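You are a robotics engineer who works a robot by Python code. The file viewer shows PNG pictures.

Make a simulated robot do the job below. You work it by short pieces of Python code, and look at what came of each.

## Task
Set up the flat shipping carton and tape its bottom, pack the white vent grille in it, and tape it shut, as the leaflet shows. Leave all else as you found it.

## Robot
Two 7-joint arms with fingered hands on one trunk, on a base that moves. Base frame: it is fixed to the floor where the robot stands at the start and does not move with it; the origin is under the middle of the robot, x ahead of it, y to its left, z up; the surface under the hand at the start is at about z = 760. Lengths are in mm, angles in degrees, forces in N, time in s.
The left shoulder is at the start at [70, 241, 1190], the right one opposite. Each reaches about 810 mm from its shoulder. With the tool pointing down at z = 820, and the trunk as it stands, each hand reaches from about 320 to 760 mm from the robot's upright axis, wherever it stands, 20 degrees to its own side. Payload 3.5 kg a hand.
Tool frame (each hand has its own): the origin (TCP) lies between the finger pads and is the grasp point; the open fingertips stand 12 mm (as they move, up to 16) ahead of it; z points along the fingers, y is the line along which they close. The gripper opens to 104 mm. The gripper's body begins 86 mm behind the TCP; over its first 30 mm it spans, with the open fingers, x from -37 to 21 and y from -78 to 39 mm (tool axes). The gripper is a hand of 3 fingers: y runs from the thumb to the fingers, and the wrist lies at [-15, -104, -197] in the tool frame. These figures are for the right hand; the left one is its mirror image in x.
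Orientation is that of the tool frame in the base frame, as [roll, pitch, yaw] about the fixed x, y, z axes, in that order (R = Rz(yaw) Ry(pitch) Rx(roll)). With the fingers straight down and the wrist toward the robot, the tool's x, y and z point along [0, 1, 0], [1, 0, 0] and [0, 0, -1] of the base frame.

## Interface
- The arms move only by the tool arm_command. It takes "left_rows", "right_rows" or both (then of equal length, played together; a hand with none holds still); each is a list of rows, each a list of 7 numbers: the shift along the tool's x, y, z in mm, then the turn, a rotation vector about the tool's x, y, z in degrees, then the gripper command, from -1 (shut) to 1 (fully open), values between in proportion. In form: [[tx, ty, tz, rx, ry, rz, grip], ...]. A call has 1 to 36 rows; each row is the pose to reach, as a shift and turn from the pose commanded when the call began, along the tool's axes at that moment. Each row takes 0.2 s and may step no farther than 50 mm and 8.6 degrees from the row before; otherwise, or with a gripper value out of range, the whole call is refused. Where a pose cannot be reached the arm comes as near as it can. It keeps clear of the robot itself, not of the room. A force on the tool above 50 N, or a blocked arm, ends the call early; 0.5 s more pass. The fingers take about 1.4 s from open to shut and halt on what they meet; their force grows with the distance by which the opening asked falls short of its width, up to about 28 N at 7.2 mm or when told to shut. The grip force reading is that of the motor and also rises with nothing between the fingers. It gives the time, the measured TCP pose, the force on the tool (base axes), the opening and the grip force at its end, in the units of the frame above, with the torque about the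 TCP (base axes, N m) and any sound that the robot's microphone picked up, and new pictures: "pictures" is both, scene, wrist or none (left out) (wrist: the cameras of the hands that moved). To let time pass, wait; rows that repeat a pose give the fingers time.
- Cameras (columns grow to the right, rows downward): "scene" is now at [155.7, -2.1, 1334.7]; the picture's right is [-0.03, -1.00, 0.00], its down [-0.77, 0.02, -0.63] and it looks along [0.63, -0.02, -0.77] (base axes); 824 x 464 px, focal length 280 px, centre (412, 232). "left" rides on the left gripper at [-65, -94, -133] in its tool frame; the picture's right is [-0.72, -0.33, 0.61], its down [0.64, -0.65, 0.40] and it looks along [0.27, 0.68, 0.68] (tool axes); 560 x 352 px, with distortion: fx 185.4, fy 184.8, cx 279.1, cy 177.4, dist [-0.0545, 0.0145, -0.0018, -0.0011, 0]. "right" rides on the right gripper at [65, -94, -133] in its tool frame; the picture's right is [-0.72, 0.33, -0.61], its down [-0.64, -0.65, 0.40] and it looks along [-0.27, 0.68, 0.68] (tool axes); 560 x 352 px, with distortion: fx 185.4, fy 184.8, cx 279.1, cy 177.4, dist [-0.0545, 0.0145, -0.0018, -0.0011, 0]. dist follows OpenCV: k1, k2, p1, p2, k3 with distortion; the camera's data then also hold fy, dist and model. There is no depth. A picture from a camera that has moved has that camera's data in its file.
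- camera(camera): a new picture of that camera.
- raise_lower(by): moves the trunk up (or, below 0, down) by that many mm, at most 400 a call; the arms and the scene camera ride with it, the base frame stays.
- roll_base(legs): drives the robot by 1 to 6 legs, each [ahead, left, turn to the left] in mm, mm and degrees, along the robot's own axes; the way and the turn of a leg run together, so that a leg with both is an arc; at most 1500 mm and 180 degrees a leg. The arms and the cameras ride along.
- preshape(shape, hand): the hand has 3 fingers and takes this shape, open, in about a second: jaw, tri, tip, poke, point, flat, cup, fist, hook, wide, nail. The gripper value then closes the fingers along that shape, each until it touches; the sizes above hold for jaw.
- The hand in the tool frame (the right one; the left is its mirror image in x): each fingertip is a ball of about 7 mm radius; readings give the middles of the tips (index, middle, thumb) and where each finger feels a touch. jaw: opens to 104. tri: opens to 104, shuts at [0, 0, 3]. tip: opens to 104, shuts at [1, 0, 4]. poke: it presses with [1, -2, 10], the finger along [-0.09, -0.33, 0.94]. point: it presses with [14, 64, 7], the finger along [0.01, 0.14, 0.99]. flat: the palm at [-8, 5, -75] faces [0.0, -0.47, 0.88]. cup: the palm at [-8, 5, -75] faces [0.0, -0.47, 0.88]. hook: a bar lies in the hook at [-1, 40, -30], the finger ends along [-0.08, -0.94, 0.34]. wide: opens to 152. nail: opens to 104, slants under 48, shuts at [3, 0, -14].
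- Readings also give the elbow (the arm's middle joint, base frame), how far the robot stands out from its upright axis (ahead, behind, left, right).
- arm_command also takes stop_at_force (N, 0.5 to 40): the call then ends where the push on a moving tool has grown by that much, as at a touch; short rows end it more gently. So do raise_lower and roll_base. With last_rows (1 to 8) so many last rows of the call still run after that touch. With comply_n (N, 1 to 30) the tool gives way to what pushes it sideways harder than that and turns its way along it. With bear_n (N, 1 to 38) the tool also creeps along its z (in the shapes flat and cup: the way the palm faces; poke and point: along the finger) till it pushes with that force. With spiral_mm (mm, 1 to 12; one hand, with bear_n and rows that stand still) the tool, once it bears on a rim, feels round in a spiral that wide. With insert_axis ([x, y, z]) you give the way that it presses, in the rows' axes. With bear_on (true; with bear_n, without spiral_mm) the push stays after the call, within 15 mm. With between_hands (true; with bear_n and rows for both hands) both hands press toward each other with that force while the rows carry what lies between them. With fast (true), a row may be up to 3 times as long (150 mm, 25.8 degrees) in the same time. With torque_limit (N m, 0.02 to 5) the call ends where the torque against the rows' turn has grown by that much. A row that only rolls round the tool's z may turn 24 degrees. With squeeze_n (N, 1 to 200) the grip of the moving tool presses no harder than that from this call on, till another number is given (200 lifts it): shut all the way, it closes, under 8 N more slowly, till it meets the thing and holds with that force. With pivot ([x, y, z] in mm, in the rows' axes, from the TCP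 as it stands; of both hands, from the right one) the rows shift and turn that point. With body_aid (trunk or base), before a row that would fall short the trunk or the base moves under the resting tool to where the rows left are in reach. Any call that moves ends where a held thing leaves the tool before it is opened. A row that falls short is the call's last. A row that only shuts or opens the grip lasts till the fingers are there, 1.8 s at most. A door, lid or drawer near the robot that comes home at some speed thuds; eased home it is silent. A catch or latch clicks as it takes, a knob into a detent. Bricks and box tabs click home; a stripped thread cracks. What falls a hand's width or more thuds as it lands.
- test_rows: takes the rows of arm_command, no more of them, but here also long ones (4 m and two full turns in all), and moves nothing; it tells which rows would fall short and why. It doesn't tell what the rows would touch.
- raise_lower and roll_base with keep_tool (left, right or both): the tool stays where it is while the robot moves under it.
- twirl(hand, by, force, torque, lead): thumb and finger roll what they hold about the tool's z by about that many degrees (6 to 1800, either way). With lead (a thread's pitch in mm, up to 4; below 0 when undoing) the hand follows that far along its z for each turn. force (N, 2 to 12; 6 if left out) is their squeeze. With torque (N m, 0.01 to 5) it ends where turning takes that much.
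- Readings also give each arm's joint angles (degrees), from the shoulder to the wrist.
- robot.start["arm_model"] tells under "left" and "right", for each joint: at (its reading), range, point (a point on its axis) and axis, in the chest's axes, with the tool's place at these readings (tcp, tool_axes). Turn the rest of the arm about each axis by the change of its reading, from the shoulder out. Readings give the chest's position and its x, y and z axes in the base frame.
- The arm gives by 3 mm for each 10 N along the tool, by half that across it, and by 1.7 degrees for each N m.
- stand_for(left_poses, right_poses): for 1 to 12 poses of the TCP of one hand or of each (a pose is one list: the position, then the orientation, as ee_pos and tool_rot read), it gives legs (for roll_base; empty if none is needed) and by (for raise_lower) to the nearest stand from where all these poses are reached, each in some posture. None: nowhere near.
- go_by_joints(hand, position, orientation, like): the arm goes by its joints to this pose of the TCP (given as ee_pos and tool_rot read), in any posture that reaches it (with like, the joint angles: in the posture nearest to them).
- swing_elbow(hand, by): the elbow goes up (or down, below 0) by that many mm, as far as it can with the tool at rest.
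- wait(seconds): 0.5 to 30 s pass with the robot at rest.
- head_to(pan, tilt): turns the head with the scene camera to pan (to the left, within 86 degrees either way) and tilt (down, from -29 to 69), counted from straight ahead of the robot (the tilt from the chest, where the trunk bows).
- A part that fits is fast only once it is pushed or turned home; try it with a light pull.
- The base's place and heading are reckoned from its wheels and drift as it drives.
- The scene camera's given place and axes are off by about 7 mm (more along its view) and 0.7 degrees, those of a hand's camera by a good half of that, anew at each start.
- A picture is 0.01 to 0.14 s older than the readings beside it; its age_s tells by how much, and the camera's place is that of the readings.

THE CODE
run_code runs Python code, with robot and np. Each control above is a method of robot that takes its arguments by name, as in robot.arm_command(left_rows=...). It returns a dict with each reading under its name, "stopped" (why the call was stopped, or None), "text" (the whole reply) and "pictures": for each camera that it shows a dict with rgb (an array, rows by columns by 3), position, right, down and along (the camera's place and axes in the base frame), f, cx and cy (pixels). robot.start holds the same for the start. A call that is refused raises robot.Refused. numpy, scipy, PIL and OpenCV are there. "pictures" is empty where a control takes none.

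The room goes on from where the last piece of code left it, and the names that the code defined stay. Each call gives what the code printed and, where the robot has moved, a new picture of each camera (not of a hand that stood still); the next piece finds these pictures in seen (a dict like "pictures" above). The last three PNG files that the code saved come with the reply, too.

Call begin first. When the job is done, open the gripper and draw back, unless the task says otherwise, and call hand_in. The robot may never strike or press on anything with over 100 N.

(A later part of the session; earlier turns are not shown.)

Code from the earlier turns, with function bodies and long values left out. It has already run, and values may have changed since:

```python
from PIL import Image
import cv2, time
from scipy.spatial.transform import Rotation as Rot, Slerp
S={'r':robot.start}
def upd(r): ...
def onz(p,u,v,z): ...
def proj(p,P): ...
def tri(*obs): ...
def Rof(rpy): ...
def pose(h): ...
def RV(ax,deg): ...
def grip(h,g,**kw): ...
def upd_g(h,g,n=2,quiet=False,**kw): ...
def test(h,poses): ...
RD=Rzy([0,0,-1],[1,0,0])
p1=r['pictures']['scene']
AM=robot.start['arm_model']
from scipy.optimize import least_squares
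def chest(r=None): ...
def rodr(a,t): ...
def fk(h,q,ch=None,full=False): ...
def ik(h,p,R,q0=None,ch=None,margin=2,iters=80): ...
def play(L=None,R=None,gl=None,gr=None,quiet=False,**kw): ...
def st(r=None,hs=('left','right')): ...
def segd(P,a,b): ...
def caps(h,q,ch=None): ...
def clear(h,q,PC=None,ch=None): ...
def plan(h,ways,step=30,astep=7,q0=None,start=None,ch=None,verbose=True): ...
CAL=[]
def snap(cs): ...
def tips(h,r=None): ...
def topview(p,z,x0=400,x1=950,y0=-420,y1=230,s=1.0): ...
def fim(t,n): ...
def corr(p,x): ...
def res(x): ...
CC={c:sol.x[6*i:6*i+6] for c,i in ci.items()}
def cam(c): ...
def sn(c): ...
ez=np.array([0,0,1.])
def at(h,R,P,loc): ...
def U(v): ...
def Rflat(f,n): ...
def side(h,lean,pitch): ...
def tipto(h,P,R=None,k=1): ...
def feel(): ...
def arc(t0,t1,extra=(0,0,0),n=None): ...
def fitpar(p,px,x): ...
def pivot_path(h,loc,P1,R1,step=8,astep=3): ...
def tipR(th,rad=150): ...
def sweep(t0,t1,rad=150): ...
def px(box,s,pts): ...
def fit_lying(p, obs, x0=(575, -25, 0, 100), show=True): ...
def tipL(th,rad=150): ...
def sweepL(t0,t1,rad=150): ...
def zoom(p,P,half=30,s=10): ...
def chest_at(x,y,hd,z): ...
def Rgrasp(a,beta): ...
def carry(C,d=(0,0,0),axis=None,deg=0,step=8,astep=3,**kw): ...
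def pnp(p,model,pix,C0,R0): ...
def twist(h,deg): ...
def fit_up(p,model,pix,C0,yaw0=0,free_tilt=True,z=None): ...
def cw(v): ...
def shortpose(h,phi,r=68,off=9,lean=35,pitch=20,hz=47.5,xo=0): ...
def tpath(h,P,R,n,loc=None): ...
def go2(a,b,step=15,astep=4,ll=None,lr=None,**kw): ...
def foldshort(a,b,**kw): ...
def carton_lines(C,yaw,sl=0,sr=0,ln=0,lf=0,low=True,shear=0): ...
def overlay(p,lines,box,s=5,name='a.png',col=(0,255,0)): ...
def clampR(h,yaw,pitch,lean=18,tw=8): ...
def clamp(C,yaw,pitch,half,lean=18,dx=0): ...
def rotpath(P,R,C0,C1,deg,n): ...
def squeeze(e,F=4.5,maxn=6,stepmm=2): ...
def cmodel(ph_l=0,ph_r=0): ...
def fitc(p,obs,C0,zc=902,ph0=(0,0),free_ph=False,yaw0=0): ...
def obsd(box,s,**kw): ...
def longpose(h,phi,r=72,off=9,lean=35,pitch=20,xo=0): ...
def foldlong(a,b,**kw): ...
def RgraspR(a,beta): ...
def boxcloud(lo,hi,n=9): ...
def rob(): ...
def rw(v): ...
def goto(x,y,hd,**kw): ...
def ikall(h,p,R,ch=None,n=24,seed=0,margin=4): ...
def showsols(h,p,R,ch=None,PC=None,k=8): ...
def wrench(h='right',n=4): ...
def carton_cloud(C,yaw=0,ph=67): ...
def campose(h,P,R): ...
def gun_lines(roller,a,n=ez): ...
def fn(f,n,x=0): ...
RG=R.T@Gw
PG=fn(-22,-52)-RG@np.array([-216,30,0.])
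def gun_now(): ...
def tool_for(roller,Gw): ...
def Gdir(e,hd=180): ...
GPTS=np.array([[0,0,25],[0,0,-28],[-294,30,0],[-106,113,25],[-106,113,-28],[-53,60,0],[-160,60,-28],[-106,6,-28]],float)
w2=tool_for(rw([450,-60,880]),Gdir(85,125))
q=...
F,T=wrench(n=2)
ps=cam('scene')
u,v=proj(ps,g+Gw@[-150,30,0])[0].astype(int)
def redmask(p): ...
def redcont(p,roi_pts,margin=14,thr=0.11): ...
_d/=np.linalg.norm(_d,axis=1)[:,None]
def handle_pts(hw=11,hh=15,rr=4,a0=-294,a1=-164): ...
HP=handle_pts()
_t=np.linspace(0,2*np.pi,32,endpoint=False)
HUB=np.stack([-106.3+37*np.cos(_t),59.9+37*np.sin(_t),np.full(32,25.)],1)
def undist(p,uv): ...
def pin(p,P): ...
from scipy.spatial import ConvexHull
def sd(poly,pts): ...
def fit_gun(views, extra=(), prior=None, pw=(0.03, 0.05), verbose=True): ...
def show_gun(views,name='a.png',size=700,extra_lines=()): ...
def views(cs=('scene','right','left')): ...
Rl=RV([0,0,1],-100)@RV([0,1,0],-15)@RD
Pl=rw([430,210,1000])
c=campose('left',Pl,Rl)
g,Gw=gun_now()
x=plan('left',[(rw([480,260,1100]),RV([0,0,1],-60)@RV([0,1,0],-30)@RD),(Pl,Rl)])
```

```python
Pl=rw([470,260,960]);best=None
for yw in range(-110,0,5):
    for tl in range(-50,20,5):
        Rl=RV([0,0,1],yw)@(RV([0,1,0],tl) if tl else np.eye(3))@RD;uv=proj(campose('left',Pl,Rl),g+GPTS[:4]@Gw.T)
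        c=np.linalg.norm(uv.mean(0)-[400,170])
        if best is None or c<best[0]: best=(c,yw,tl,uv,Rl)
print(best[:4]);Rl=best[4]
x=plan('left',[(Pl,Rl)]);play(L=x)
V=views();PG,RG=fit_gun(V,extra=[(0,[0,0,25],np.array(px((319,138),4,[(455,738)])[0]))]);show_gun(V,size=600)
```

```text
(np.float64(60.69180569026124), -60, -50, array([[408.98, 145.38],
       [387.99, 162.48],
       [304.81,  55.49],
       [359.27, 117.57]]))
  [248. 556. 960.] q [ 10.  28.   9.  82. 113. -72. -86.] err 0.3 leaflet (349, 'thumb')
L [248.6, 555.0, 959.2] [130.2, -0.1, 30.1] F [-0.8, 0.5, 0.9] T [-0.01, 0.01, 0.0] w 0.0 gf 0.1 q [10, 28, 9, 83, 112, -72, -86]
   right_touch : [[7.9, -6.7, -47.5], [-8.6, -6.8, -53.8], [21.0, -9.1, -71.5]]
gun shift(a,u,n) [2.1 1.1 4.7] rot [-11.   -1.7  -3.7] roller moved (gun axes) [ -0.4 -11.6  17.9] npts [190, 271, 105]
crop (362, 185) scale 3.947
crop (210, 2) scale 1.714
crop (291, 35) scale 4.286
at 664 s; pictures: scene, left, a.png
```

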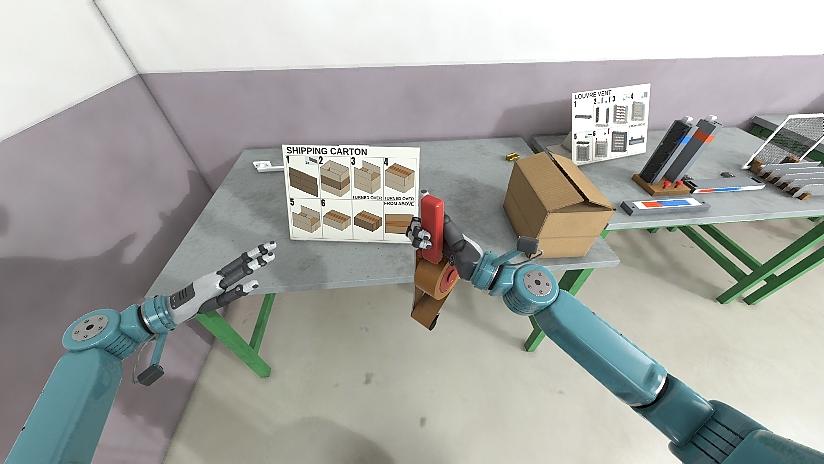

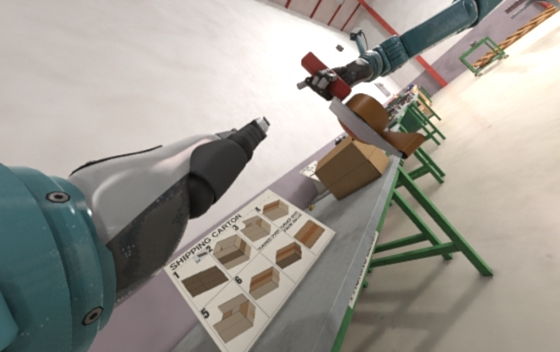

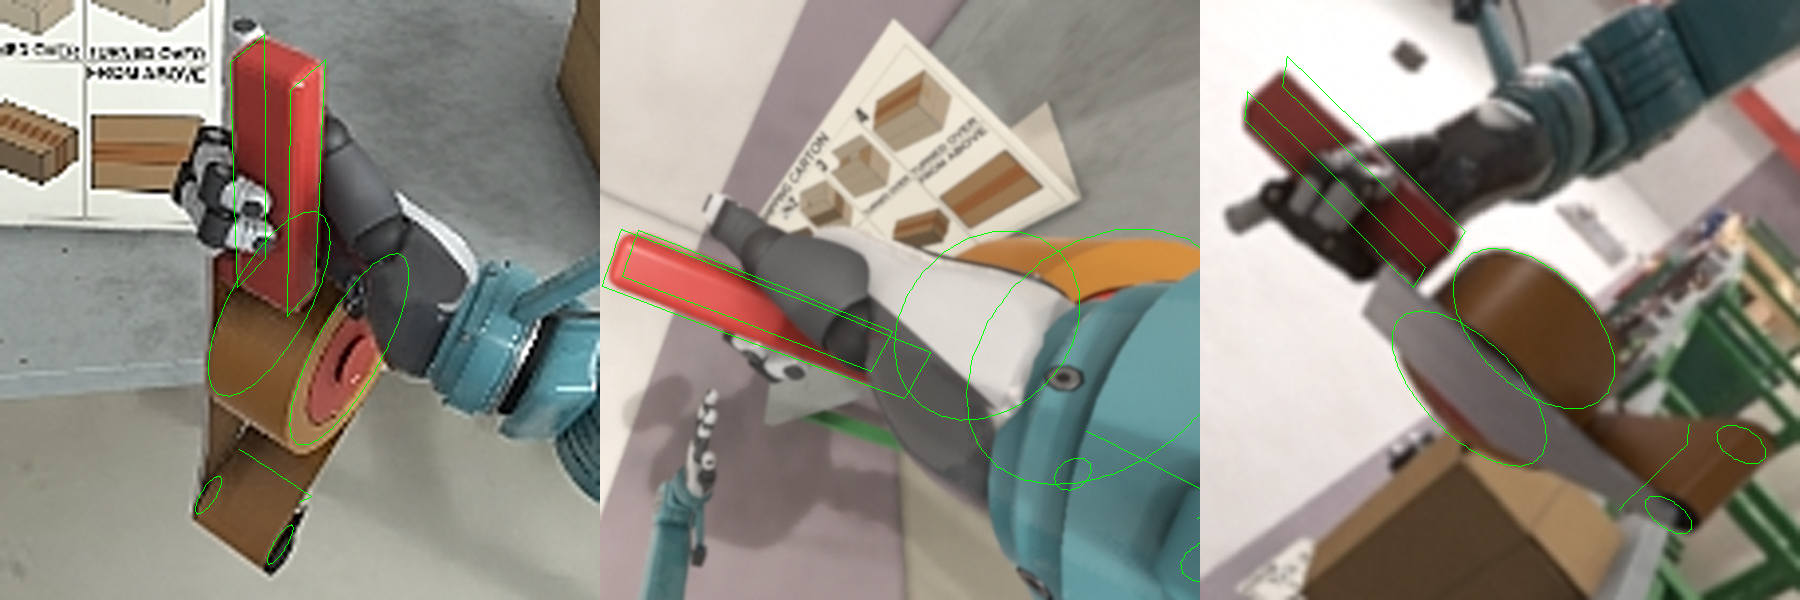

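```python
print('wrist in gun frame',RG.T@(np.array([-15,-104,-197])-PG),'j7 axis',RG.T@U([0,1,1]),'cam',RG.T@(np.array([65,-94,-133])-PG),'tcp',RG.T@(-PG))
def key_poses(C,hd,top,es=(100,90,60,35,55)):
    t=Rof([0,0,hd])[:,0];C=np.array([C[0],C[1],0.])
    R_=[C-143*t+ez*(top-50),C-135*t+ez*(top+12),C+131*t+ez*(top+12),C+143*t+ez*(top-50),C+143*t+ez*(top-50)]
    return [tool_for(r_,Gdir(e,hd)) for r_,e in zip(R_,es)]
def chest_clear(q,P,R,ch):
    c,Cm=ch;pts=[(P+R@PG)+GPTS@(R@RG).T]
    _,_,J,_=fk('right',q,ch,True);pts.append([J[5],P+R@[65,-94,-133]]);L=(np.concatenate(pts)-c)@Cm
    d=np.maximum(np.abs(L-[0,0,-180])-[140,190,250],0);return (np.linalg.norm(d,axis=1)-np.r_[np.full(len(GPTS),15),55,30]).min()
rg=np.array(AM['right']['range']);res_=[]
for hd in (100,120,140,160,180):
    best=[]
    for cx in (380,450,520,590):
        for cy in (-300,-200,-100,0,100):
            ch=chest_at(0,0,0,1260);q=np.array([50,30,-40,70,110,-80,30.]);m=99;cc=999;ok=True
            for P,R in key_poses((cx,cy),hd,955):
                q,e=ik('right',P,R,q,ch,iters=40)
                if e>1: ok=False;break
                m=min(m,np.min(np.minimum(q-rg[:,0],rg[:,1]-q)));cc=min(cc,chest_clear(q,P,R,ch))
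            if ok: best.append((cx,cy,round(m),round(cc)))
    print(hd,best)
```

```text
wrist in gun frame [-170.31   60.1   164.66] j7 axis [-0.15 -0.09 -0.99] cam [-265.45   49.92  126.69] tcp [-238.98  -13.5   -34.64]
100 [(380, -200, 3, -37), (380, -100, 2, -37), (450, -300, 2, 32), (450, -200, 12, 32), (450, -100, 14, 32), (520, -300, 8, 102), (520, -200, 11, 102), (520, -100, 12, 102), (590, -300, 10, 172), (590, -200, 9, 172), (590, -100, 8, 172)]
120 [(380, -100, 3, -55), (380, 0, 2, -55), (450, -100, 11, -29), (450, 0, 3, -29), (520, -200, 11, 41), (520, -100, 11, 41), (520, 0, 5, 41), (590, -100, 12, 111), (590, 0, 6, 111)]
140 [(380, 0, 6, -55), (380, 100, 6, -55), (450, 0, 14, -55), (450, 100, 5, -55), (520, 0, 23, -6), (520, 100, 4, 5)]
160 [(380, 100, 12, -55)]
180 []
at 664 s; pictures: none, as the robot has not moved
```

```python
pa_=corr(CAL[3],CC['scene']);pb_=corr(p1,CC['scene']);ps=V[0][0]
print(tri((pa_,645,138),(ps,688,117)),tri((pa_,679,137),(ps,714,116)))
print(onz(pa_,585,212,760),onz(pa_,605,243,760),onz(pa_,571,266,760),onz(pa_,675,264,760),onz(pa_,530,281,760),onz(pa_,510,193,760),onz(pa_,606,179,760))
print(tri((pa_,508,100),(ps,572,93)),tri((pa_,615,90),(ps,650,84)))
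```

```text
(array([ 672.2, -610.8, 1091.7]), [4.4, 4.4]) (array([ 624.9, -632. , 1114.9]), [6.1, 6.1])
[ 830.07 -707.28  760.  ] [ 691.16 -701.13  760.  ] [ 609.69 -564.61  760.  ] [ 608.42 -852.08  760.  ] [ 564.11 -437.08  760.  ] [ 939.33 -489.33  760.  ] [1015.36 -874.98  760.  ]
(array([ 973.4, -417.5, 1063.3]), [2.0, 2.0]) (array([ 973.4, -716. , 1086.9]), [2.5, 2.5])
at 664 s; pictures: none, as the robot has not moved
```

```python
st()
```

```text
L [248.6, 555.0, 959.2] [130.2, -0.1, 30.1] F [-0.8, 0.5, 0.9] T [-0.01, 0.01, 0.0] w 0.0 gf 0.1 q [10, 28, 9, 83, 112, -72, -86]
R [228.0, 280.3, 1117.8] [-28.4, -68.9, -54.4] F [-0.1, 0.6, -3.7] T [0.31, 0.07, 0.01] w 3.0 gf 28.3 q [18, 31, -34, 110, 115, -18, 31]
   right_touch : [[7.9, -6.7, -47.5], [-8.6, -6.8, -53.8], [21.0, -9.1, -71.5]]
at 664 s; pictures: none, as the robot has not moved
```

```python
V=views()
show_gun(V,'a.png',600)
Image.fromarray(np.asarray(V[0][0]['rgb'],np.uint8)).resize((1648,928),Image.LANCZOS).save('b.png')
print(S['r']['robot x, y, heading'],S['r']['chest position'])
```

```text
crop (362, 185) scale 3.947
crop (210, 2) scale 1.714
crop (291, 35) scale 4.286
[-220.5, 293.9, 0.3] [-190.5, 295.6, 1279.3]
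at 664 s; pictures: a.png, b.png
```

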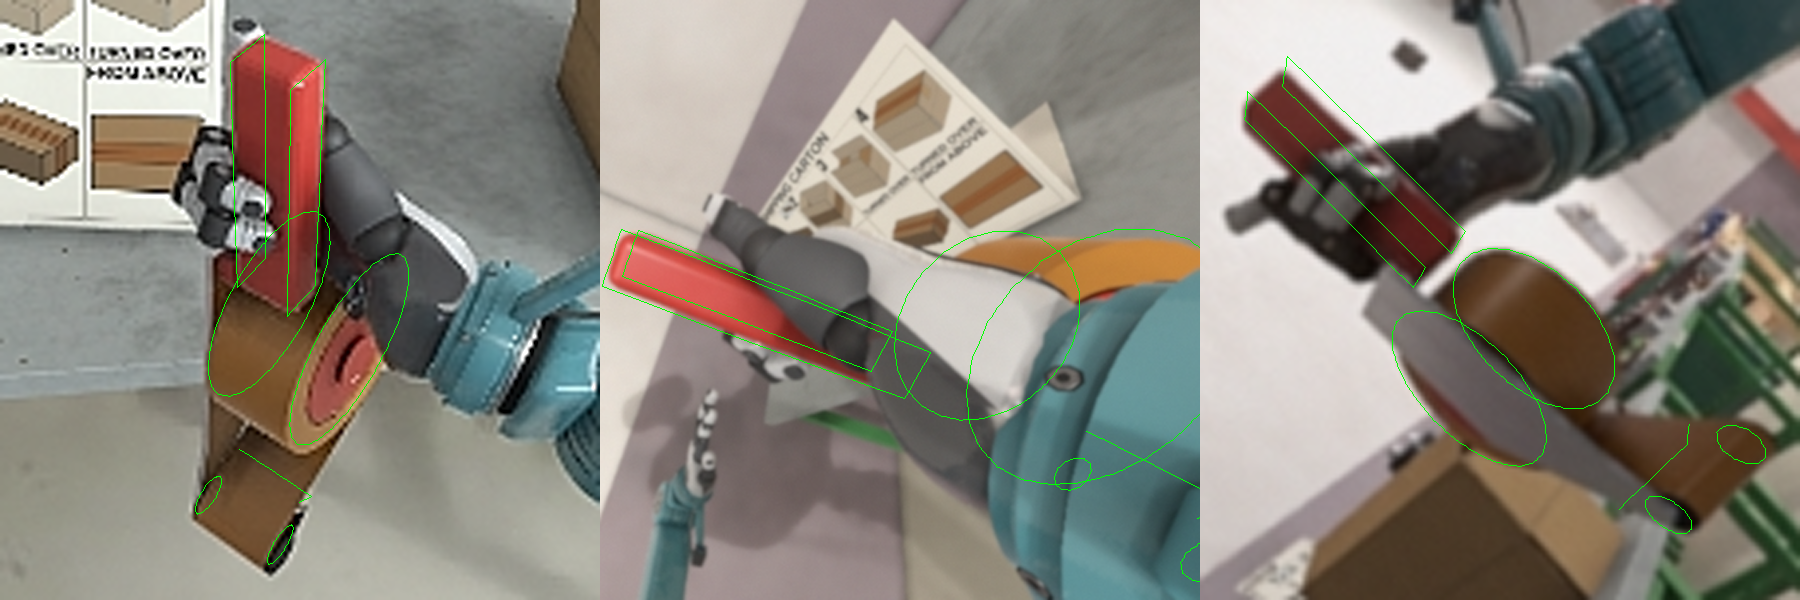

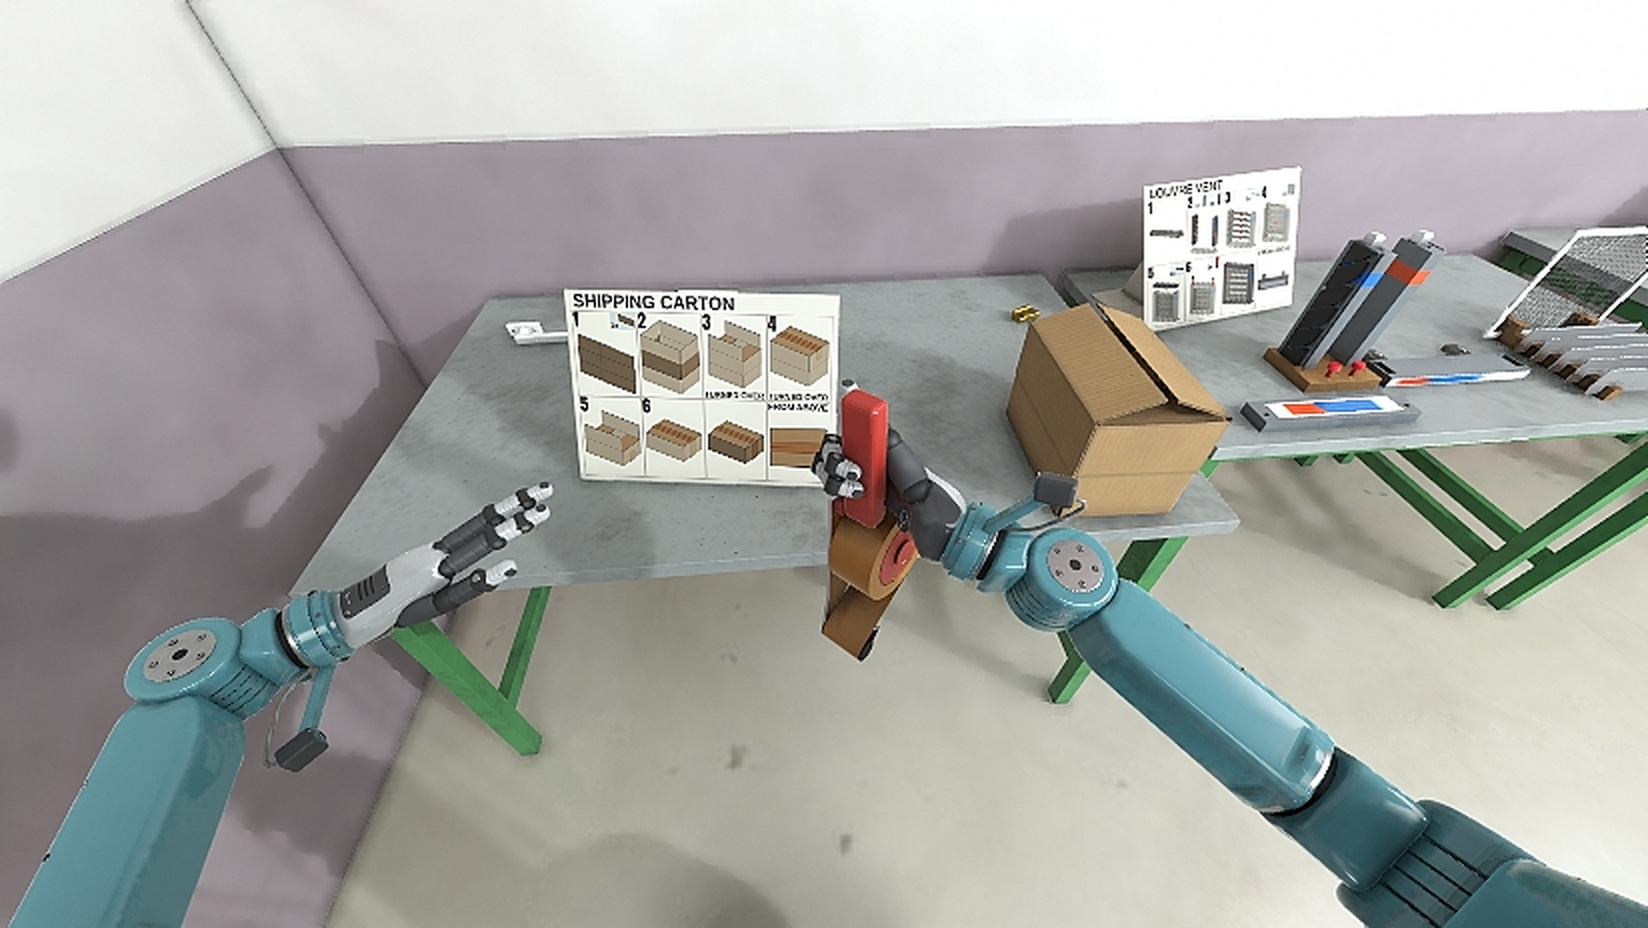

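```python
PG,RG=fit_gun(V)
def stroke(C,hd,top,es=(100,100,92,80,45,28,28,52),ear=50,half=131,n=3):
    t=Rof([0,0,hd])[:,0];C=np.array([C[0],C[1],0.]);H=half
    K=[(-H-42,-ear,es[0]),(-H-12,-ear,es[0]),(-H-12,0,es[1]),(-H,12,es[2]),(-H+70,12,es[3]),(H,12,es[4]),(H+12,0,es[5]),(H+12,-ear,es[6]),(H+14,-ear,es[7])]
    K=np.array(K,float);out=[]
    for a,b in zip(K[:-1],K[1:]):
        m=max(1,int(np.ceil(max(np.hypot(*(b-a)[:2])/45,abs(b[2]-a[2])/10))))
        for k in range(m): out.append(a+(b-a)*k/m)
    out.append(K[-1])
    return [tool_for(C+s*t+ez*(top+z),Gdir(e,hd)) for s,z,e in out],np.array(out)
POST=boxcloud([620,-850,760],[850,-600,1115],7)
rg=np.array(AM['right']['range']);print(rg)
def run_path(h,poses,q0,ch,PCs=()):
    q=q0;E=0;M=999;cc=999;cl_=[999]*len(PCs);Q=[];rg=np.array(AM[h]['range'])
    for P,R in poses:
        q,e=ik(h,P,R,q,ch,margin=4,iters=40);E=max(E,e);Q.append(q)
        if e>5: return None
        M=min(M,np.min(np.minimum(q-rg[:,0],rg[:,1]-q)))
        if h=='right': cc=min(cc,chest_clear(q,P,R,ch))
        for i,PC in enumerate(PCs): cl_[i]=min(cl_[i],clear(h,q,PC,ch)[0])
    return np.array(Q),M,cc,cl_
CB0=np.array([558.4,-191.6,902]);ps,KK=stroke(CB0,180,953)
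import time;t0=time.time();res=[]
for hd in (45,55,65,75):
  for fx in (500,560,620):
    for fy in (-220,-140,-60):
      o=CB0[:2]-(Rof([0,0,hd])@[fx,fy,0])[:2]
      for z in (1200,1280):
        ch=chest_at(o[0],o[1],hd,z)
        r_=run_path('right',ps,[40,60,-60,80,90,-20,60],ch,[POST])
        if r_: print(hd,fx,fy,z,'base',o.round(),'marg',round(r_[1]),'chest',round(r_[2]),'post',r_[3],r_[0][0].round(),r_[0][-4].round())
print(time.time()-t0)
```

```text
gun shift(a,u,n) [-0.  -0.1  0.2] rot [-1.  -0.5 -0.1] roller moved (gun axes) [-0.1 -0.7  2.4] npts [192, 270, 109]
[[ -66.  170.]
 [ -23.  147.]
 [-147.  147.]
 [   2.  144.]
 [-164.  164.]
 [-115.  115.]
 [-172.  172.]]
45 500 -60 1200 base [ 162. -503.] marg 4 chest -35 post [-50] [ 56.  30. -30.  61. 142. -46.  29.] [  68.    4. -107.  124.  151.   63.  -45.]
45 500 -60 1280 base [ 162. -503.] marg 17 chest -29 post [-51] [ 57.  20. -27.  32. 144. -61.  12.] [  70.    0. -123.  110.  139.   62.  -22.]
45 560 -60 1200 base [ 120. -545.] marg 4 chest 9 post [-51] [ 79.  14. -29.  11. 141. -66.  14.] [  93.   -1. -121.  117.  153.   63.  -15.]
55 500 -220 1280 base [  91. -475.] marg 7 chest 2 post [-10] [ 63.  32. -24.  11. 147. -77.   8.] [  52.   31. -104.  123.  129.   50.  -36.]
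55 500 -140 1200 base [ 157. -521.] marg 4 chest -18 post [-58] [ 47.  43. -23.  70. 148. -42.  28.] [  76.    9. -112.  127.  151.   73.  -36.]
55 500 -140 1280 base [ 157. -521.] marg 14 chest 2 post [-49] [ 46.  33. -22.  49. 148. -54.  15.] [  60.   12. -112.  113.  137.   61.  -32.]
55 500 -60 1280 base [ 222. -567.] marg 12 chest 2 post [-57] [ 41.  28. -22.  62. 144. -41.  16.] [  65.   -5. -116.   99.  144.   64.  -26.]
55 560 -140 1200 base [ 123. -570.] marg 4 chest 42 post [-49] [ 62.  32. -26.  43. 144. -53.  23.] [  83.   11. -112.  119.  153.   63.  -28.]
55 560 -60 1280 base [ 188. -616.] marg 11 chest 62 post [-57] [ 62.  17. -22.  21. 143. -58.   5.] [  72.   -5. -117.   91.  145.   57.  -16.]
65 500 -220 1280 base [ 148. -552.] marg 10 chest 28 post [-52] [ 37.  42. -14.  53. 153. -52.  13.] [ 49.  22. -98. 114. 135.  56. -40.]
65 500 -140 1280 base [ 220. -586.] marg 15 chest 28 post [-49] [ 30.  38. -14.  70. 149. -37.  15.] [  56.    5. -104.  102.  140.   63.  -36.]
65 500 -60 1280 base [ 293. -619.] marg 12 chest 28 post [-60] [ 28.  31. -16.  80. 142. -26.  18.] [  59.  -11. -108.   85.  145.   63.  -30.]
65 560 -220 1200 base [ 122. -606.] marg 4 chest 67 post [-48] [ 54.  43. -20.  50. 148. -49.  23.] [  76.   21. -104.  120.  153.   62.  -35.]
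65 560 -140 1280 base [ 195. -640.] marg 12 chest 87 post [-53] [ 47.  30. -17.  46. 146. -47.  11.] [  66.    4. -108.   93.  144.   57.  -24.]
65 560 -60 1280 base [ 267. -674.] marg 8 chest 87 post [-57] [ 42.  24. -18.  59. 141. -34.  13.] [  67.  -12. -111.   75.  149.   56.  -21.]
65 620 -60 1280 base [ 242. -728.] marg 8 chest 147 post [-57] [ 67.  14. -15.  11. 142. -53.  -3.] [  70.  -15. -112.   62.  148.   46.  -12.]
75 500 -220 1280 base [ 216. -618.] marg 9 chest 61 post [-51] [ 20.  44.  -3.  73. 154. -36.  12.] [ 46.  14. -90. 103. 137.  59. -43.]
75 500 -140 1280 base [ 294. -638.] marg 15 chest 61 post [-52] [ 16.  37.  -4.  87. 146. -24.  15.] [ 51.  -2. -95.  88. 140.  62. -39.]
75 500 -60 1200 base [ 371. -659.] marg 4 chest 40 post [-58] [ 25.  51. -22. 110. 130.   5.  44.] [ 62. -17. -93.  83. 151.  69. -46.]
75 500 -60 1280 base [ 371. -659.] marg 5 chest 61 post [-58] [ 16.  30.  -9.  95. 132. -14.  23.] [  54.  -18. -100.   67.  143.   61.  -32.]
75 560 -220 1280 base [ 201. -676.] marg 13 chest 121 post [-55] [ 37.  38. -10.  53. 150. -42.  11.] [ 58.  12. -96.  93. 142.  55. -31.]
75 560 -140 1280 base [ 278. -696.] marg 11 chest 121 post [-57] [ 31.  33. -10.  70. 144. -29.  14.] [ 61.  -3. -99.  78. 145.  57. -29.]
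75 620 -140 1280 base [ 263. -754.] marg 9 chest 181 post [-58] [ 48.  26. -12.  44. 143. -39.   7.] [  67.   -8. -103.   63.  146.   48.  -18.]
5.478009462356567
at 664 s; pictures: none, as the robot has not moved
```

```python
def segseg(a,b,c,d,n=12):
    return segd(np.linspace(c,d,n),a,b)
def gun_cloud(P,R):
    th=np.linspace(0,2*np.pi,12,endpoint=False);pts=[[-106+53.5*np.cos(t),60+53.5*np.sin(t),N] for t in th for N in (-28,25)]
    pts+=[[a,30,N] for a in np.linspace(-294,-165,6) for N in (-16,16)]+[[a,u,N] for a,u in ((0,0),(-11,27),(-50,15),(-188,30)) for N in (-28,25)]
    return P+(PG+np.array(pts,float)@RG.T)@R.T
def arm_arm(ql,qr,P,R,ch):
    cl_=caps('left',ql,ch);cr=caps('right',qr,ch);g=gun_cloud(P,R)
    d=[(round(float(segseg(a,b,c,e)-r-r2)),n+'-'+n2) for n,a,b,r in cl_ for n2,c,e,r2 in cr[:5]]
    d+=[(round(float(segd(g,a,b)-r)),n+'-gun') for n,a,b,r in cl_[:5]]
    return min(d)
for rel in (105,115,125):
  for fx,fy in ((520,-100),(520,-170),(570,-100),(570,-170),(550,-40)):
    for z in (1230,1280):
      ch=chest_at(0,0,0,z);ps,KK=stroke((fx,fy),rel,953)
      r_=run_path('right',ps,[40,60,-60,80,90,-20,60],ch)
      if r_:
          el=np.array([fk('right',q,ch,True)[2][3] for q in r_[0]])
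          print(rel,fx,fy,z,'marg',round(r_[1]),'chest',round(r_[2]),r_[0][0].round(),r_[0][-4].round(),'elbow',el[0].round(),el[-4].round())
p=V[0][0]
print(onz(p,650,180,780),onz(p,672,178,780),onz(p,632,175,780),onz(p,655,192,760),onz(p,690,190,760))
```

```text
105 520 -100 1230 marg 4 chest 70 [ 23.  42. -12.  96. 139. -11.  28.] [  67.  -10. -101.   86.  154.   69.  -35.] elbow [ 154. -437. 1017.] [ 314. -161. 1081.]
105 520 -100 1280 marg 13 chest 81 [ 20.  33.  -8.  87. 140. -20.  18.] [ 56. -10. -98.  76. 143.  60. -33.] elbow [ 148. -400. 1040.] [ 276. -159. 1094.]
105 520 -170 1230 marg 5 chest 70 [ 23.  46.  -7.  87. 149. -22.  22.] [  66.    4. -100.  101.  151.   70.  -37.] elbow [ 149. -455. 1032.] [ 320. -232. 1070.]
105 520 -170 1280 marg 14 chest 81 [ 22.  39.  -6.  77. 149. -29.  14.] [ 53.   4. -95.  91. 141.  60. -37.] elbow [ 150. -426. 1061.] [ 277. -232. 1077.]
105 570 -100 1230 marg 4 chest 120 [ 34.  37. -16.  83. 138. -16.  26.] [ 67. -10. -97.  76. 153.  59. -35.] elbow [ 201. -414. 1022.] [ 315. -161. 1082.]
105 570 -100 1280 marg 10 chest 131 [ 32.  29. -11.  72. 140. -25.  15.] [  62.  -12. -101.   65.  146.   54.  -25.] elbow [ 198. -380. 1054.] [ 291. -148. 1119.]
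105 570 -170 1230 marg 4 chest 120 [ 36.  41. -13.  73. 146. -26.  21.] [ 64.   4. -93.  92. 151.  59. -39.] elbow [ 200. -434. 1040.] [ 318. -233. 1066.]
105 570 -170 1280 marg 12 chest 131 [ 35.  34. -10.  61. 146. -35.  12.] [ 61.   2. -99.  82. 144.  56. -28.] elbow [ 204. -406. 1076.] [ 301. -223. 1109.]
115 520 -100 1230 marg 4 chest 37 [ 36.  39. -19.  81. 144. -26.  24.] [  70.   -3. -107.  100.  153.   68.  -33.] elbow [ 202. -425. 1032.] [ 326. -195. 1088.]
115 520 -100 1280 marg 12 chest 47 [ 33.  33. -16.  70. 145. -34.  15.] [  61.   -3. -107.   91.  144.   62.  -30.] elbow [ 200. -396. 1066.] [ 296. -197. 1106.]
115 520 -170 1230 marg 5 chest 37 [ 38.  43. -16.  70. 150. -37.  22.] [  73.    9. -110.  113.  150.   70.  -31.] elbow [ 202. -442. 1050.] [ 335. -261. 1098.]
115 520 -170 1280 marg 14 chest 47 [ 38.  37. -15.  58. 150. -45.  14.] [  58.   11. -104.  104.  140.   60.  -33.] elbow [ 207. -416. 1088.] [ 287. -271. 1093.]
115 570 -100 1230 marg 4 chest 86 [ 47.  32. -21.  63. 142. -33.  22.] [ 65.  -1. -98.  93. 151.  56. -38.] elbow [ 250. -394. 1047.] [ 318. -207. 1070.]
115 570 -100 1280 marg 10 chest 97 [ 46.  26. -17.  49. 143. -42.  11.] [  67.   -4. -110.   83.  147.   56.  -21.] elbow [ 254. -365. 1093.] [ 312. -190. 1134.]
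115 570 -170 1230 marg 4 chest 86 [ 51.  36. -20.  50. 146. -45.  19.] [  79.    9. -112.  106.  152.   63.  -23.] elbow [ 257. -410. 1071.] [ 347. -259. 1129.]
115 570 -170 1280 marg 13 chest 97 [ 56.  29. -18.  28. 146. -57.   8.] [  66.    9. -107.   96.  142.   55.  -24.] elbow [ 277. -378. 1132.] [ 311. -263. 1127.]
115 550 -40 1230 marg 4 chest 66 [ 41.  31. -22.  77. 136. -22.  27.] [  66.  -13. -101.   82.  153.   58.  -35.] elbow [ 235. -385. 1026.] [ 308. -145. 1080.]
115 550 -40 1280 marg 7 chest 77 [ 39.  24. -18.  65. 139. -30.  15.] [  66.  -16. -111.   71.  149.   56.  -21.] elbow [ 230. -354. 1063.] [ 293. -130. 1134.]
125 520 -100 1230 marg 4 chest 11 [ 48.  34. -24.  62. 145. -43.  23.] [  83.   -2. -120.  113.  152.   72.  -20.] elbow [ 253. -398. 1054.] [ 350. -206. 1144.]
125 520 -100 1280 marg 14 chest 22 [ 48.  28. -22.  47. 146. -51.  13.] [  66.    3. -115.  104.  141.   61.  -25.] elbow [ 259. -370. 1101.] [ 311. -230. 1125.]
125 520 -170 1230 marg 8 chest 11 [ 53.  37. -23.  48. 148. -55.  21.] [  79.   14. -119.  124.  145.   68.  -26.] elbow [ 261. -412. 1077.] [ 342. -289. 1123.]
125 520 -170 1280 marg 15 chest 22 [ 59.  29. -23.  22. 147. -68.   9.] [  62.   18. -111.  115.  135.   56.  -29.] elbow [ 286. -375. 1145.] [ 292. -310. 1109.]
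125 570 -100 1230 marg 4 chest 61 [ 64.  24. -25.  33. 143. -54.  16.] [  87.   -1. -121.  106.  153.   64.  -13.] elbow [ 311. -353. 1098.] [ 357. -212. 1166.]
125 550 -40 1230 marg 4 chest 41 [ 53.  25. -26.  56. 140. -40.  22.] [ 63.  -4. -99.  97. 150.  53. -42.] elbow [ 283. -355. 1056.] [ 308. -193. 1058.]
125 550 -40 1280 marg 9 chest 52 [ 54.  18. -23.  37. 142. -50.  10.] [  71.   -9. -118.   88.  147.   58.  -17.] elbow [ 289. -325. 1113.] [ 315. -166. 1151.]
[ 779.13 -767.35  780.  ] [ 784.35 -867.41  780.  ] [ 820.25 -717.82  780.  ] [ 725.18 -761.58  760.  ] [ 724.8  -911.21  760.  ]
at 664 s; pictures: none, as the robot has not moved
```

```python
POST=boxcloud([745,-900,760],[830,-715,1115],7)
def Rdown(yaw,lean=0,roll=0):
    # fingers down, wrist behind; yaw = heading of tool y; lean>0: fingers point forward (toward yaw); roll: about that heading
    R=np.array([[0,1,0],[1,0,0],[0,0,-1.]]).T
    return Rof([0,0,yaw])@Rof([roll,0,0])@Rof([0,-lean,0])@R
hd=65;o=CB0[:2]-(Rof([0,0,hd])@[540,-120,0])[:2];ch=chest_at(o[0],o[1],hd,1280);print(o)
ps,KK=stroke(CB0,180,953);QR=run_path('right',ps,[40,60,-60,80,90,-20,60],ch,[POST]);print(QR[1:]);QR=QR[0]
for k,(a,q) in enumerate(zip(KK,QR)): print(k,a.round(),q.round(),fk('right',q,ch,True)[2][3].round(),fk('right',q,ch,True)[2][5].round())
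CT=boxcloud([427,-283,760],[690,-100,953],7)
print('holder 2')
for xs in (480,560):
 for yaw in (-60,-30,0,30):
  for lean in (0,25,45):
   for roll in (0,-20):
    R=Rdown(yaw,lean,roll);P=np.array([xs,-192+68,962.]);best=None
    for q0 in ([60,60,-80,70,60,-60,0],[70,30,-40,60,20,-60,0]):
        q,e=ik('left',P,R,q0,ch,margin=4)
        if e>1: continue
        d=min(arm_arm(q,QR[k],*ps[k],ch) for k in (9,12,15,17,len(ps)-1))
        if best is None or d>best[0]: best=(d,q)
    if best and best[0][0]>0: print(xs,yaw,lean,roll,best[0],best[1].round(),fk('left',best[1],ch,True)[2][3].round())
```

```text
[ 221.43 -630.29]
(np.float64(11.894240321646834), np.float64(67.42196798890916), [34])
0 [-173.  -50.  100.] [ 39.  32. -17.  59. 146. -40.  14.] [ 670. -594. 1080.] [ 817. -357. 1059.]
1 [-143.  -50.  100.] [ 35.  31. -17.  68. 145. -34.  15.] [ 663. -607. 1067.] [ 787. -357. 1059.]
2 [-143.  -25.  100.] [ 36.  34. -19.  72. 145. -30.  19.] [ 673. -612. 1076.] [ 787. -357. 1084.]
3 [-143.    0.  100.] [ 38.  37. -21.  76. 144. -27.  23.] [ 684. -616. 1086.] [ 787. -357. 1109.]
4 [-131.   12.   92.] [ 37.  40. -26.  86. 140. -19.  24.] [ 692. -627. 1092.] [ 753. -357. 1132.]
5 [-96.  12.  86.] [ 38.  42. -34.  96. 135.  -8.  25.] [ 697. -634. 1097.] [ 700. -357. 1138.]
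6 [-61.  12.  80.] [ 44.  46. -48. 104. 132.   5.  25.] [ 710. -628. 1116.] [ 647. -357. 1141.]
7 [-23.  12.  73.] [ 56.  46. -68. 111. 137.  20.  18.] [ 719. -603. 1145.] [ 586. -357. 1143.]
8 [16. 12. 66.] [ 63.  41. -80. 115. 143.  32.   6.] [ 710. -567. 1155.] [ 526. -357. 1143.]
9 [54. 12. 59.] [ 67.  33. -87. 116. 147.  42.  -5.] [ 687. -528. 1155.] [ 466. -357. 1139.]
10 [93. 12. 52.] [ 69.  23. -92. 114. 150.  51. -14.] [ 653. -489. 1152.] [ 407. -357. 1134.]
11 [131.  12.  45.] [ 69.  13. -96. 110. 151.  58. -22.] [ 609. -457. 1147.] [ 348. -357. 1125.]
12 [137.   6.  36.] [  69.    7. -100.  105.  152.   61.  -28.] [ 583. -444. 1144.] [ 320. -357. 1106.]
13 [143.   0.  28.] [  69.    1. -104.  100.  152.   63.  -33.] [ 556. -434. 1140.] [ 293. -357. 1083.]
14 [143. -25.  28.] [  66.    1. -106.   96.  148.   61.  -30.] [ 551. -440. 1127.] [ 293. -357. 1058.]
15 [143. -50.  28.] [  63.    0. -108.   92.  144.   60.  -27.] [ 545. -446. 1115.] [ 293. -357. 1033.]
16 [144. -50.  36.] [  64.    5. -104.   97.  143.   58.  -21.] [ 566. -452. 1117.] [ 312. -357. 1049.]
17 [144. -50.  44.] [  64.    9. -101.  101.  141.   56.  -15.] [ 586. -462. 1118.] [ 332. -357. 1062.]
18 [145. -50.  52.] [ 63.  13. -98. 104. 139.  54.  -8.] [ 605. -474. 1118.] [ 355. -357. 1071.]
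holder 2
at 664 s; pictures: none, as the robot has not moved
```

```python
print([ (n,np.round(a),np.round(b)) for n,a,b,r in caps('left',S['r']['left_joint angles'],ch)][:2])
out=[]
for xs in (480,560):
 for yaw in (-30,0,30,60):
  for lean in (0,25,45):
   for roll in (0,20):
    R=Rdown(yaw,lean,roll);P=np.array([xs,-192+68,962.]);best=None
    for q0 in ([60,60,-80,70,60,-60,0],[70,30,-40,60,20,-60,0]):
        q,e=ik('left',P,R,q0,ch,margin=4)
        if e>1: continue
        d=min(arm_arm(q,QR[k],*ps[k],ch)+(k,) for k in (9,12,15,17,len(ps)-1))
        if best is None or d>best[0]: best=(d,q)
    if best: J=fk('left',best[1],ch,True)[2];print(xs,yaw,lean,roll,best[0],best[1].round(),J[3].round(),J[5].round())
```

```text
[('upper', array([  25., -483., 1278.]), array([ -85., -373., 1018.])), ('fore', array([ -85., -373., 1018.]), array([ -30.,  -99., 1007.]))]
480 -30 0 0 (-19, 'fore-gun', 18) [ 77.  -4. -69.  27.  98. -71. -74.] [ 188. -241. 1199.] [ 397.  -59. 1159.]
480 -30 0 20 (-45, 'fore-gun', 12) [ 73.  15. -78.  68.  85. -49. -57.] [  99. -209. 1173.] [ 363. -118. 1153.]
480 -30 25 0 (-39, 'fore-gun', 12) [ 73.  -4. -59.  11. 119. -75. -99.] [ 185. -244. 1184.] [ 333.  -23. 1097.]
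480 -30 25 20 (-8, 'fore-gun', 17) [ 63.  15. -64.  55. 116. -53. -97.] [  85. -225. 1133.] [ 310.  -63. 1094.]
480 0 0 0 (-43, 'fore-gun', 12) [ 72.  11. -72.  62.  77. -55. -21.] [ 117. -216. 1169.] [ 376. -109. 1159.]
480 0 0 20 (-48, 'fore-palm', 12) [ 71.  15. -80.  80.  48. -52.  -2.] [  98. -212. 1166.] [ 376. -177. 1153.]
480 0 25 0 (-16, 'fore-gun', 17) [ 62.  23. -71.  73.  94. -29. -39.] [  47. -219. 1131.] [ 302. -109. 1097.]
480 0 25 20 (-47, 'fore-gun', 12) [ 67.  26. -85.  85.  51. -17.  -6.] [  33. -208. 1151.] [ 302. -156. 1094.]
480 0 45 0 (-32, 'fore-gun', 15) [ 41.  16. -42.  69. 110. -36. -79.] [  48. -282. 1053.] [ 266. -109. 1028.]
480 0 45 20 (-28, 'fore-palm', 15) [  76.   26. -110.   75.   63.   24.   -7.] [  39. -198. 1177.] [ 267. -132. 1029.]
480 30 0 0 (-44, 'fore-palm', 12) [ 70.  12. -75.  75.  48. -59.  29.] [ 107. -217. 1160.] [ 382. -163. 1159.]
480 30 0 20 (-54, 'fore-palm', 9) [ 71.   7. -81.  78.  29. -70.  34.] [ 137. -227. 1162.] [ 416. -222. 1153.]
480 30 25 0 (-78, 'wr-palm', 18) [ 56.  23. -72.  91.  15. -40.  47.] [  41. -235. 1106.] [ 318. -200. 1097.]
480 30 25 20 (-76, 'fore-palm', 18) [ 59.  19. -79.  93.   0. -52.  45.] [  62. -234. 1110.] [ 342. -241. 1094.]
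480 30 45 0 (-71, 'fore-palm', 15) [ 28.  14. -43.  90.   2. -18.  24.] [  35. -338. 1013.] [ 288. -218. 1028.]
480 30 45 20 (-74, 'fore-palm', 15) [ 28.  13. -47.  92. -16. -22.  22.] [  38. -337. 1013.] [ 299. -238. 1029.]
480 60 0 0 (-55, 'fore-palm', 9) [ 69.   7. -77.  76.  31. -76.  64.] [ 136. -229. 1156.] [ 415. -207. 1159.]
480 60 0 20 (-80, 'fore-wr', 12) [ 57. -11. -56.  63.  -2. -90.  40.] [ 203. -299. 1116.] [ 474. -241. 1153.]
480 60 25 0 (-81, 'fore-wr', 12) [ 57.  11. -79.  90.  -6. -73.  78.] [  99. -249. 1102.] [ 378. -271. 1097.]
480 60 25 20 (-95, 'fore-wr', 12) [ 62.   3. -86.  82.  -6. -83.  67.] [ 143. -254. 1119.] [ 419. -294. 1094.]
480 60 45 0 (-90, 'fore-wr', 15) [ 26.   2. -51.  88. -53. -50.  69.] [  91. -374. 1004.] [ 360. -301. 1028.]
480 60 45 20 (-88, 'fore-wr', 15) [ 52.   8. -86.  85. -36. -75.  74.] [ 107. -274. 1075.] [ 381. -313. 1029.]
560 -30 0 20 (-30, 'fore-palm', 12) [ 75.  -7. -73.  36.  88. -51. -71.] [ 201. -254. 1188.] [ 443. -118. 1152.]
560 0 0 0 (-29, 'fore-gun', 9) [ 78. -17. -65.  14.  83. -53. -45.] [ 244. -285. 1213.] [ 455. -109. 1159.]
560 0 0 20 (-67, 'fore-palm', 9) [ 74.  -3. -80.  54.  53. -48. -10.] [ 186. -247. 1178.] [ 456. -177. 1152.]
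560 0 25 0 (-54, 'fore-palm', 12) [ 65.   5. -67.  51.  97. -32. -48.] [ 138. -241. 1137.] [ 382. -109. 1097.]
560 0 25 20 (-67, 'fore-palm', 18) [ 58.   7. -64.  66.  59. -27. -33.] [ 119. -250. 1109.] [ 382. -156. 1094.]
560 0 45 0 (-70, 'fore-palm', 15) [ 50.   2. -45.  48. 117. -35. -89.] [ 130. -278. 1082.] [ 347. -109. 1028.]
560 0 45 20 (-41, 'fore-palm', 17) [  76.   10. -113.   57.   62.   26.    2.] [ 122. -216. 1173.] [ 347. -132. 1029.]
560 30 0 0 (-62, 'fore-palm', 9) [ 73.  -6. -74.  47.  51. -53.  20.] [ 199. -256. 1180.] [ 462. -163. 1159.]
560 30 0 20 (-77, 'fore-palm', 9) [ 64. -16. -58.  48.  12. -66.  16.] [ 227. -301. 1146.] [ 496. -222. 1152.]
560 30 25 0 (-74, 'fore-palm', 18) [ 60.   7. -74.  72.  16. -36.  46.] [ 123. -247. 1116.] [ 398. -200. 1097.]
560 30 25 20 (-77, 'fore-palm', 12) [ 63.   3. -81.  73.   1. -47.  46.] [ 144. -252. 1123.] [ 422. -241. 1094.]
560 30 45 0 (-82, 'fore-wr', 15) [ 35.   0. -44.  73.  -7. -15.  28.] [ 114. -336. 1029.] [ 368. -218. 1028.]
560 30 45 20 (-77, 'fore-palm', 15) [ 47.   7. -68.  74. -37. -27.  60.] [ 106. -288. 1062.] [ 379. -238. 1029.]
560 60 0 0 (-81, 'fore-palm', 9) [ 74. -13. -76.  45.  32. -66.  58.] [ 225. -277. 1182.] [ 495. -207. 1159.]
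560 60 25 0 (-91, 'fore-wr', 12) [ 62.  -5. -80.  67.  -5. -66.  79.] [ 179. -275. 1122.] [ 458. -271. 1097.]
560 60 25 20 (-81, 'fore-wr', 12) [ 66. -14. -86.  54.  -4. -73.  68.] [ 223. -298. 1144.] [ 498. -294. 1094.]
560 60 45 0 (-88, 'fore-wr', 17) [ 52.  -4. -80.  66. -38. -63.  93.] [ 165. -303. 1080.] [ 440. -301. 1028.]
560 60 45 20 (-88, 'fore-wr', 15) [ 42. -12. -63.  60. -54. -58.  66.] [ 185. -352. 1057.] [ 461. -313. 1029.]
at 664 s; pictures: none, as the robot has not moved
```

```python
def caps2(h,q,tip,ch=None):
    c=caps(h,q,ch)[:5];P,R=fk(h,q,ch);m=1 if h=='right' else -1
    return c+[('fing',P+R@[0,25,-70],P+R@(np.array(tip)*.9+np.array([0,25,-70])*.1),14),('thumb',P+R@[0,-35,-85],P+R@[20*m,10,-30],22)]
def arm_arm2(ql,tip,rs,ch):
    cl_=caps2('left',ql,tip,ch);d=[]
    for k,cr,g in rs:
        d+=[(round(float(segseg(a,b,c,e,6)-r-r2)),n+'-'+n2,k) for n,a,b,r in cl_[1:] for n2,c,e,r2 in cr[1:5]]
        d+=[(round(float(segd(g,a,b)-r)),n+'-gun',k) for n,a,b,r in cl_]
    return min(d)
tipP=np.array([-14,64,7.])
rng=np.random.default_rng(0);rgl=np.array(AM['left']['range']);t0=time.time()
for hd,fx,fy,zc in ((65,540,-120,1280),(57,530,-130,1280),(65,510,-60,1300)):
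  o=CB0[:2]-(Rof([0,0,hd])@[fx,fy,0])[:2];ch=chest_at(o[0],o[1],hd,zc)
  ps,KK=stroke(CB0,180,953,es=(100,100,92,80,33,28,28,52));QR=run_path('right',ps,[40,60,-60,80,90,-20,60],ch,[POST])
  if QR is None: print('no');continue
  print(hd,fx,fy,zc,o.round(),QR[1:]);QR=QR[0];n=len(ps)
  rs=[(k,caps('right',QR[k],ch),gun_cloud(*ps[k])) for k in (n-7,n-4,n-1)]
  out=[]
  for it in range(260):
    xs=rng.uniform(460,560);ys=rng.uniform(-30,75);yaw=rng.uniform(-50,60);lean=rng.uniform(-35,15);roll=rng.uniform(-25,25)
    R=Rdown(yaw,lean,roll);P=np.array([xs,-192+ys,955.])-R@tipP
    q,e=ik('left',P,R,[85,rng.uniform(0,70),rng.uniform(-130,-70),60,60,-60,0],ch,margin=5,iters=30)
    if e>1: continue
    out.append((arm_arm2(q,tipP,rs,ch),np.round([xs,ys,yaw,lean,roll]),q.round()))
  out.sort(key=lambda a:-a[0][0])
  for a in out[:5]: J=fk('left',a[2],ch,True)[2];print('  ',a,J[3].round(),J[5].round())
print(time.time()-t0)
```

```text
65 540 -120 1280 [ 221. -630.] (np.float64(10.914357851597714), np.float64(67.42693039496697), [34])
   ((40, 'fore-cam', 11), array([514.,  16.,  52., -33.,  12.]), array([  91.,  -16., -100.,   42.,   84.,  -87.,   46.])) [ 244. -275. 1257.] [ 514. -213. 1218.]
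   ((33, 'cam-gun', 11), array([549.,  56.,   3., -23.,  15.]), array([ 88.,  -7., -95.,  50.,  74., -68.,  -3.])) [ 208. -245. 1243.] [ 478. -180. 1206.]
   ((33, 'cam-gun', 11), array([548.,  30.,  -3., -22.,  16.]), array([ 90.,  -4., -98.,  60.,  74., -65.,  -2.])) [ 195. -234. 1251.] [ 470. -202. 1209.]
   ((32, 'fore-cam', 11), array([529.,  66.,  41., -26.,  12.]), array([ 88., -13., -93.,  41.,  71., -81.,  31.])) [ 232. -265. 1245.] [ 499. -185. 1215.]
   ((28, 'fore-wr', 11), array([553.,  68.,  38., -15.,  18.]), array([  90.,  -11., -102.,   54.,   64.,  -73.,   42.])) [ 224. -257. 1250.] [ 497. -229. 1196.]
57 530 -130 1280 [ 161. -565.] (np.float64(14.265295244790337), np.float64(36.321474560854625), [68])
   ((35, 'fore-palm', 11), array([544.,  52.,  57., -21.,   5.]), array([ 90., -10., -99.,  55.,  74., -79.,  68.])) [ 212. -192. 1252.] [ 488. -203. 1207.]
   ((32, 'fore-gun', 17), array([532.,  49.,  -7., -32.,  10.]), array([ 86., -13., -87.,  39.,  73., -80., -12.])) [ 222. -206. 1238.] [ 496. -154. 1217.]
   ((32, 'fore-gun', 17), array([525.,   2.,  60., -30.,   3.]), array([ 87., -10., -92.,  58.,  76., -86.,  72.])) [ 212. -193. 1240.] [ 489. -220. 1215.]
   ((32, 'fore-palm', 11), array([545.,  47.,  60., -18.,   1.]), array([  90.,   -7., -100.,   63.,   71.,  -75.,   77.])) [ 201. -180. 1251.] [ 474. -216. 1200.]
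   ((30, 'fore-palm', 11), array([550.,  69.,  55., -34.,  -8.]), array([ 86., -15., -86.,  26.,  85., -79.,  37.])) [ 228. -214. 1239.] [ 487. -111. 1212.]
65 510 -60 1300 [ 288. -628.] (np.float64(12.333964642427524), np.float64(40.60126502555846), [20])
   ((56, 'thumb-gun', 17), array([534.,  54.,  43., -25.,  20.]), array([  90.,   -3., -104.,   66.,   70.,  -84.,   50.])) [ 256. -233. 1272.] [ 527. -224. 1205.]
   ((55, 'thumb-gun', 17), array([558., -15.,  -1., -29.,  -3.]), array([  90.,    0., -103.,   59.,   97.,  -69.,   -8.])) [ 243. -224. 1272.] [ 510. -167. 1211.]
   ((47, 'upper-gun', 17), array([557.,  39.,   1., -30.,  13.]), array([ 86.,   1., -95.,  63.,  73., -75.,   0.])) [ 238. -224. 1255.] [ 512. -184. 1214.]
   ((46, 'cam-fore', 11), array([549.,  44.,  42., -19.,  22.]), array([  92.,   -3., -109.,   74.,   66.,  -80.,   57.])) [ 256. -232. 1280.] [ 520. -257. 1192.]
   ((40, 'fore-wr', 11), array([551.,  46.,  27., -35., -15.]), array([ 82., -13., -78.,  11.,  89., -84., -15.])) [ 296. -269. 1246.] [ 485.  -68. 1196.]
17.33379292488098
at 664 s; pictures: none, as the robot has not moved
```

```python
r=upd(robot.head_to(pan=-75,tilt=45));p=corr(r['pictures']['scene'],CC['scene'])
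th=np.linspace(0,2*np.pi,30)
circ=lambda x,y,r_=240:[[x+r_*np.cos(t),y+r_*np.sin(t),0] for t in th]
overlay(p,[circ(235,-609),circ(-150,-609)],(0,0,824,464),2,'a.png');pR=p
```

```text
at 666 s; pictures: scene, a.png
```

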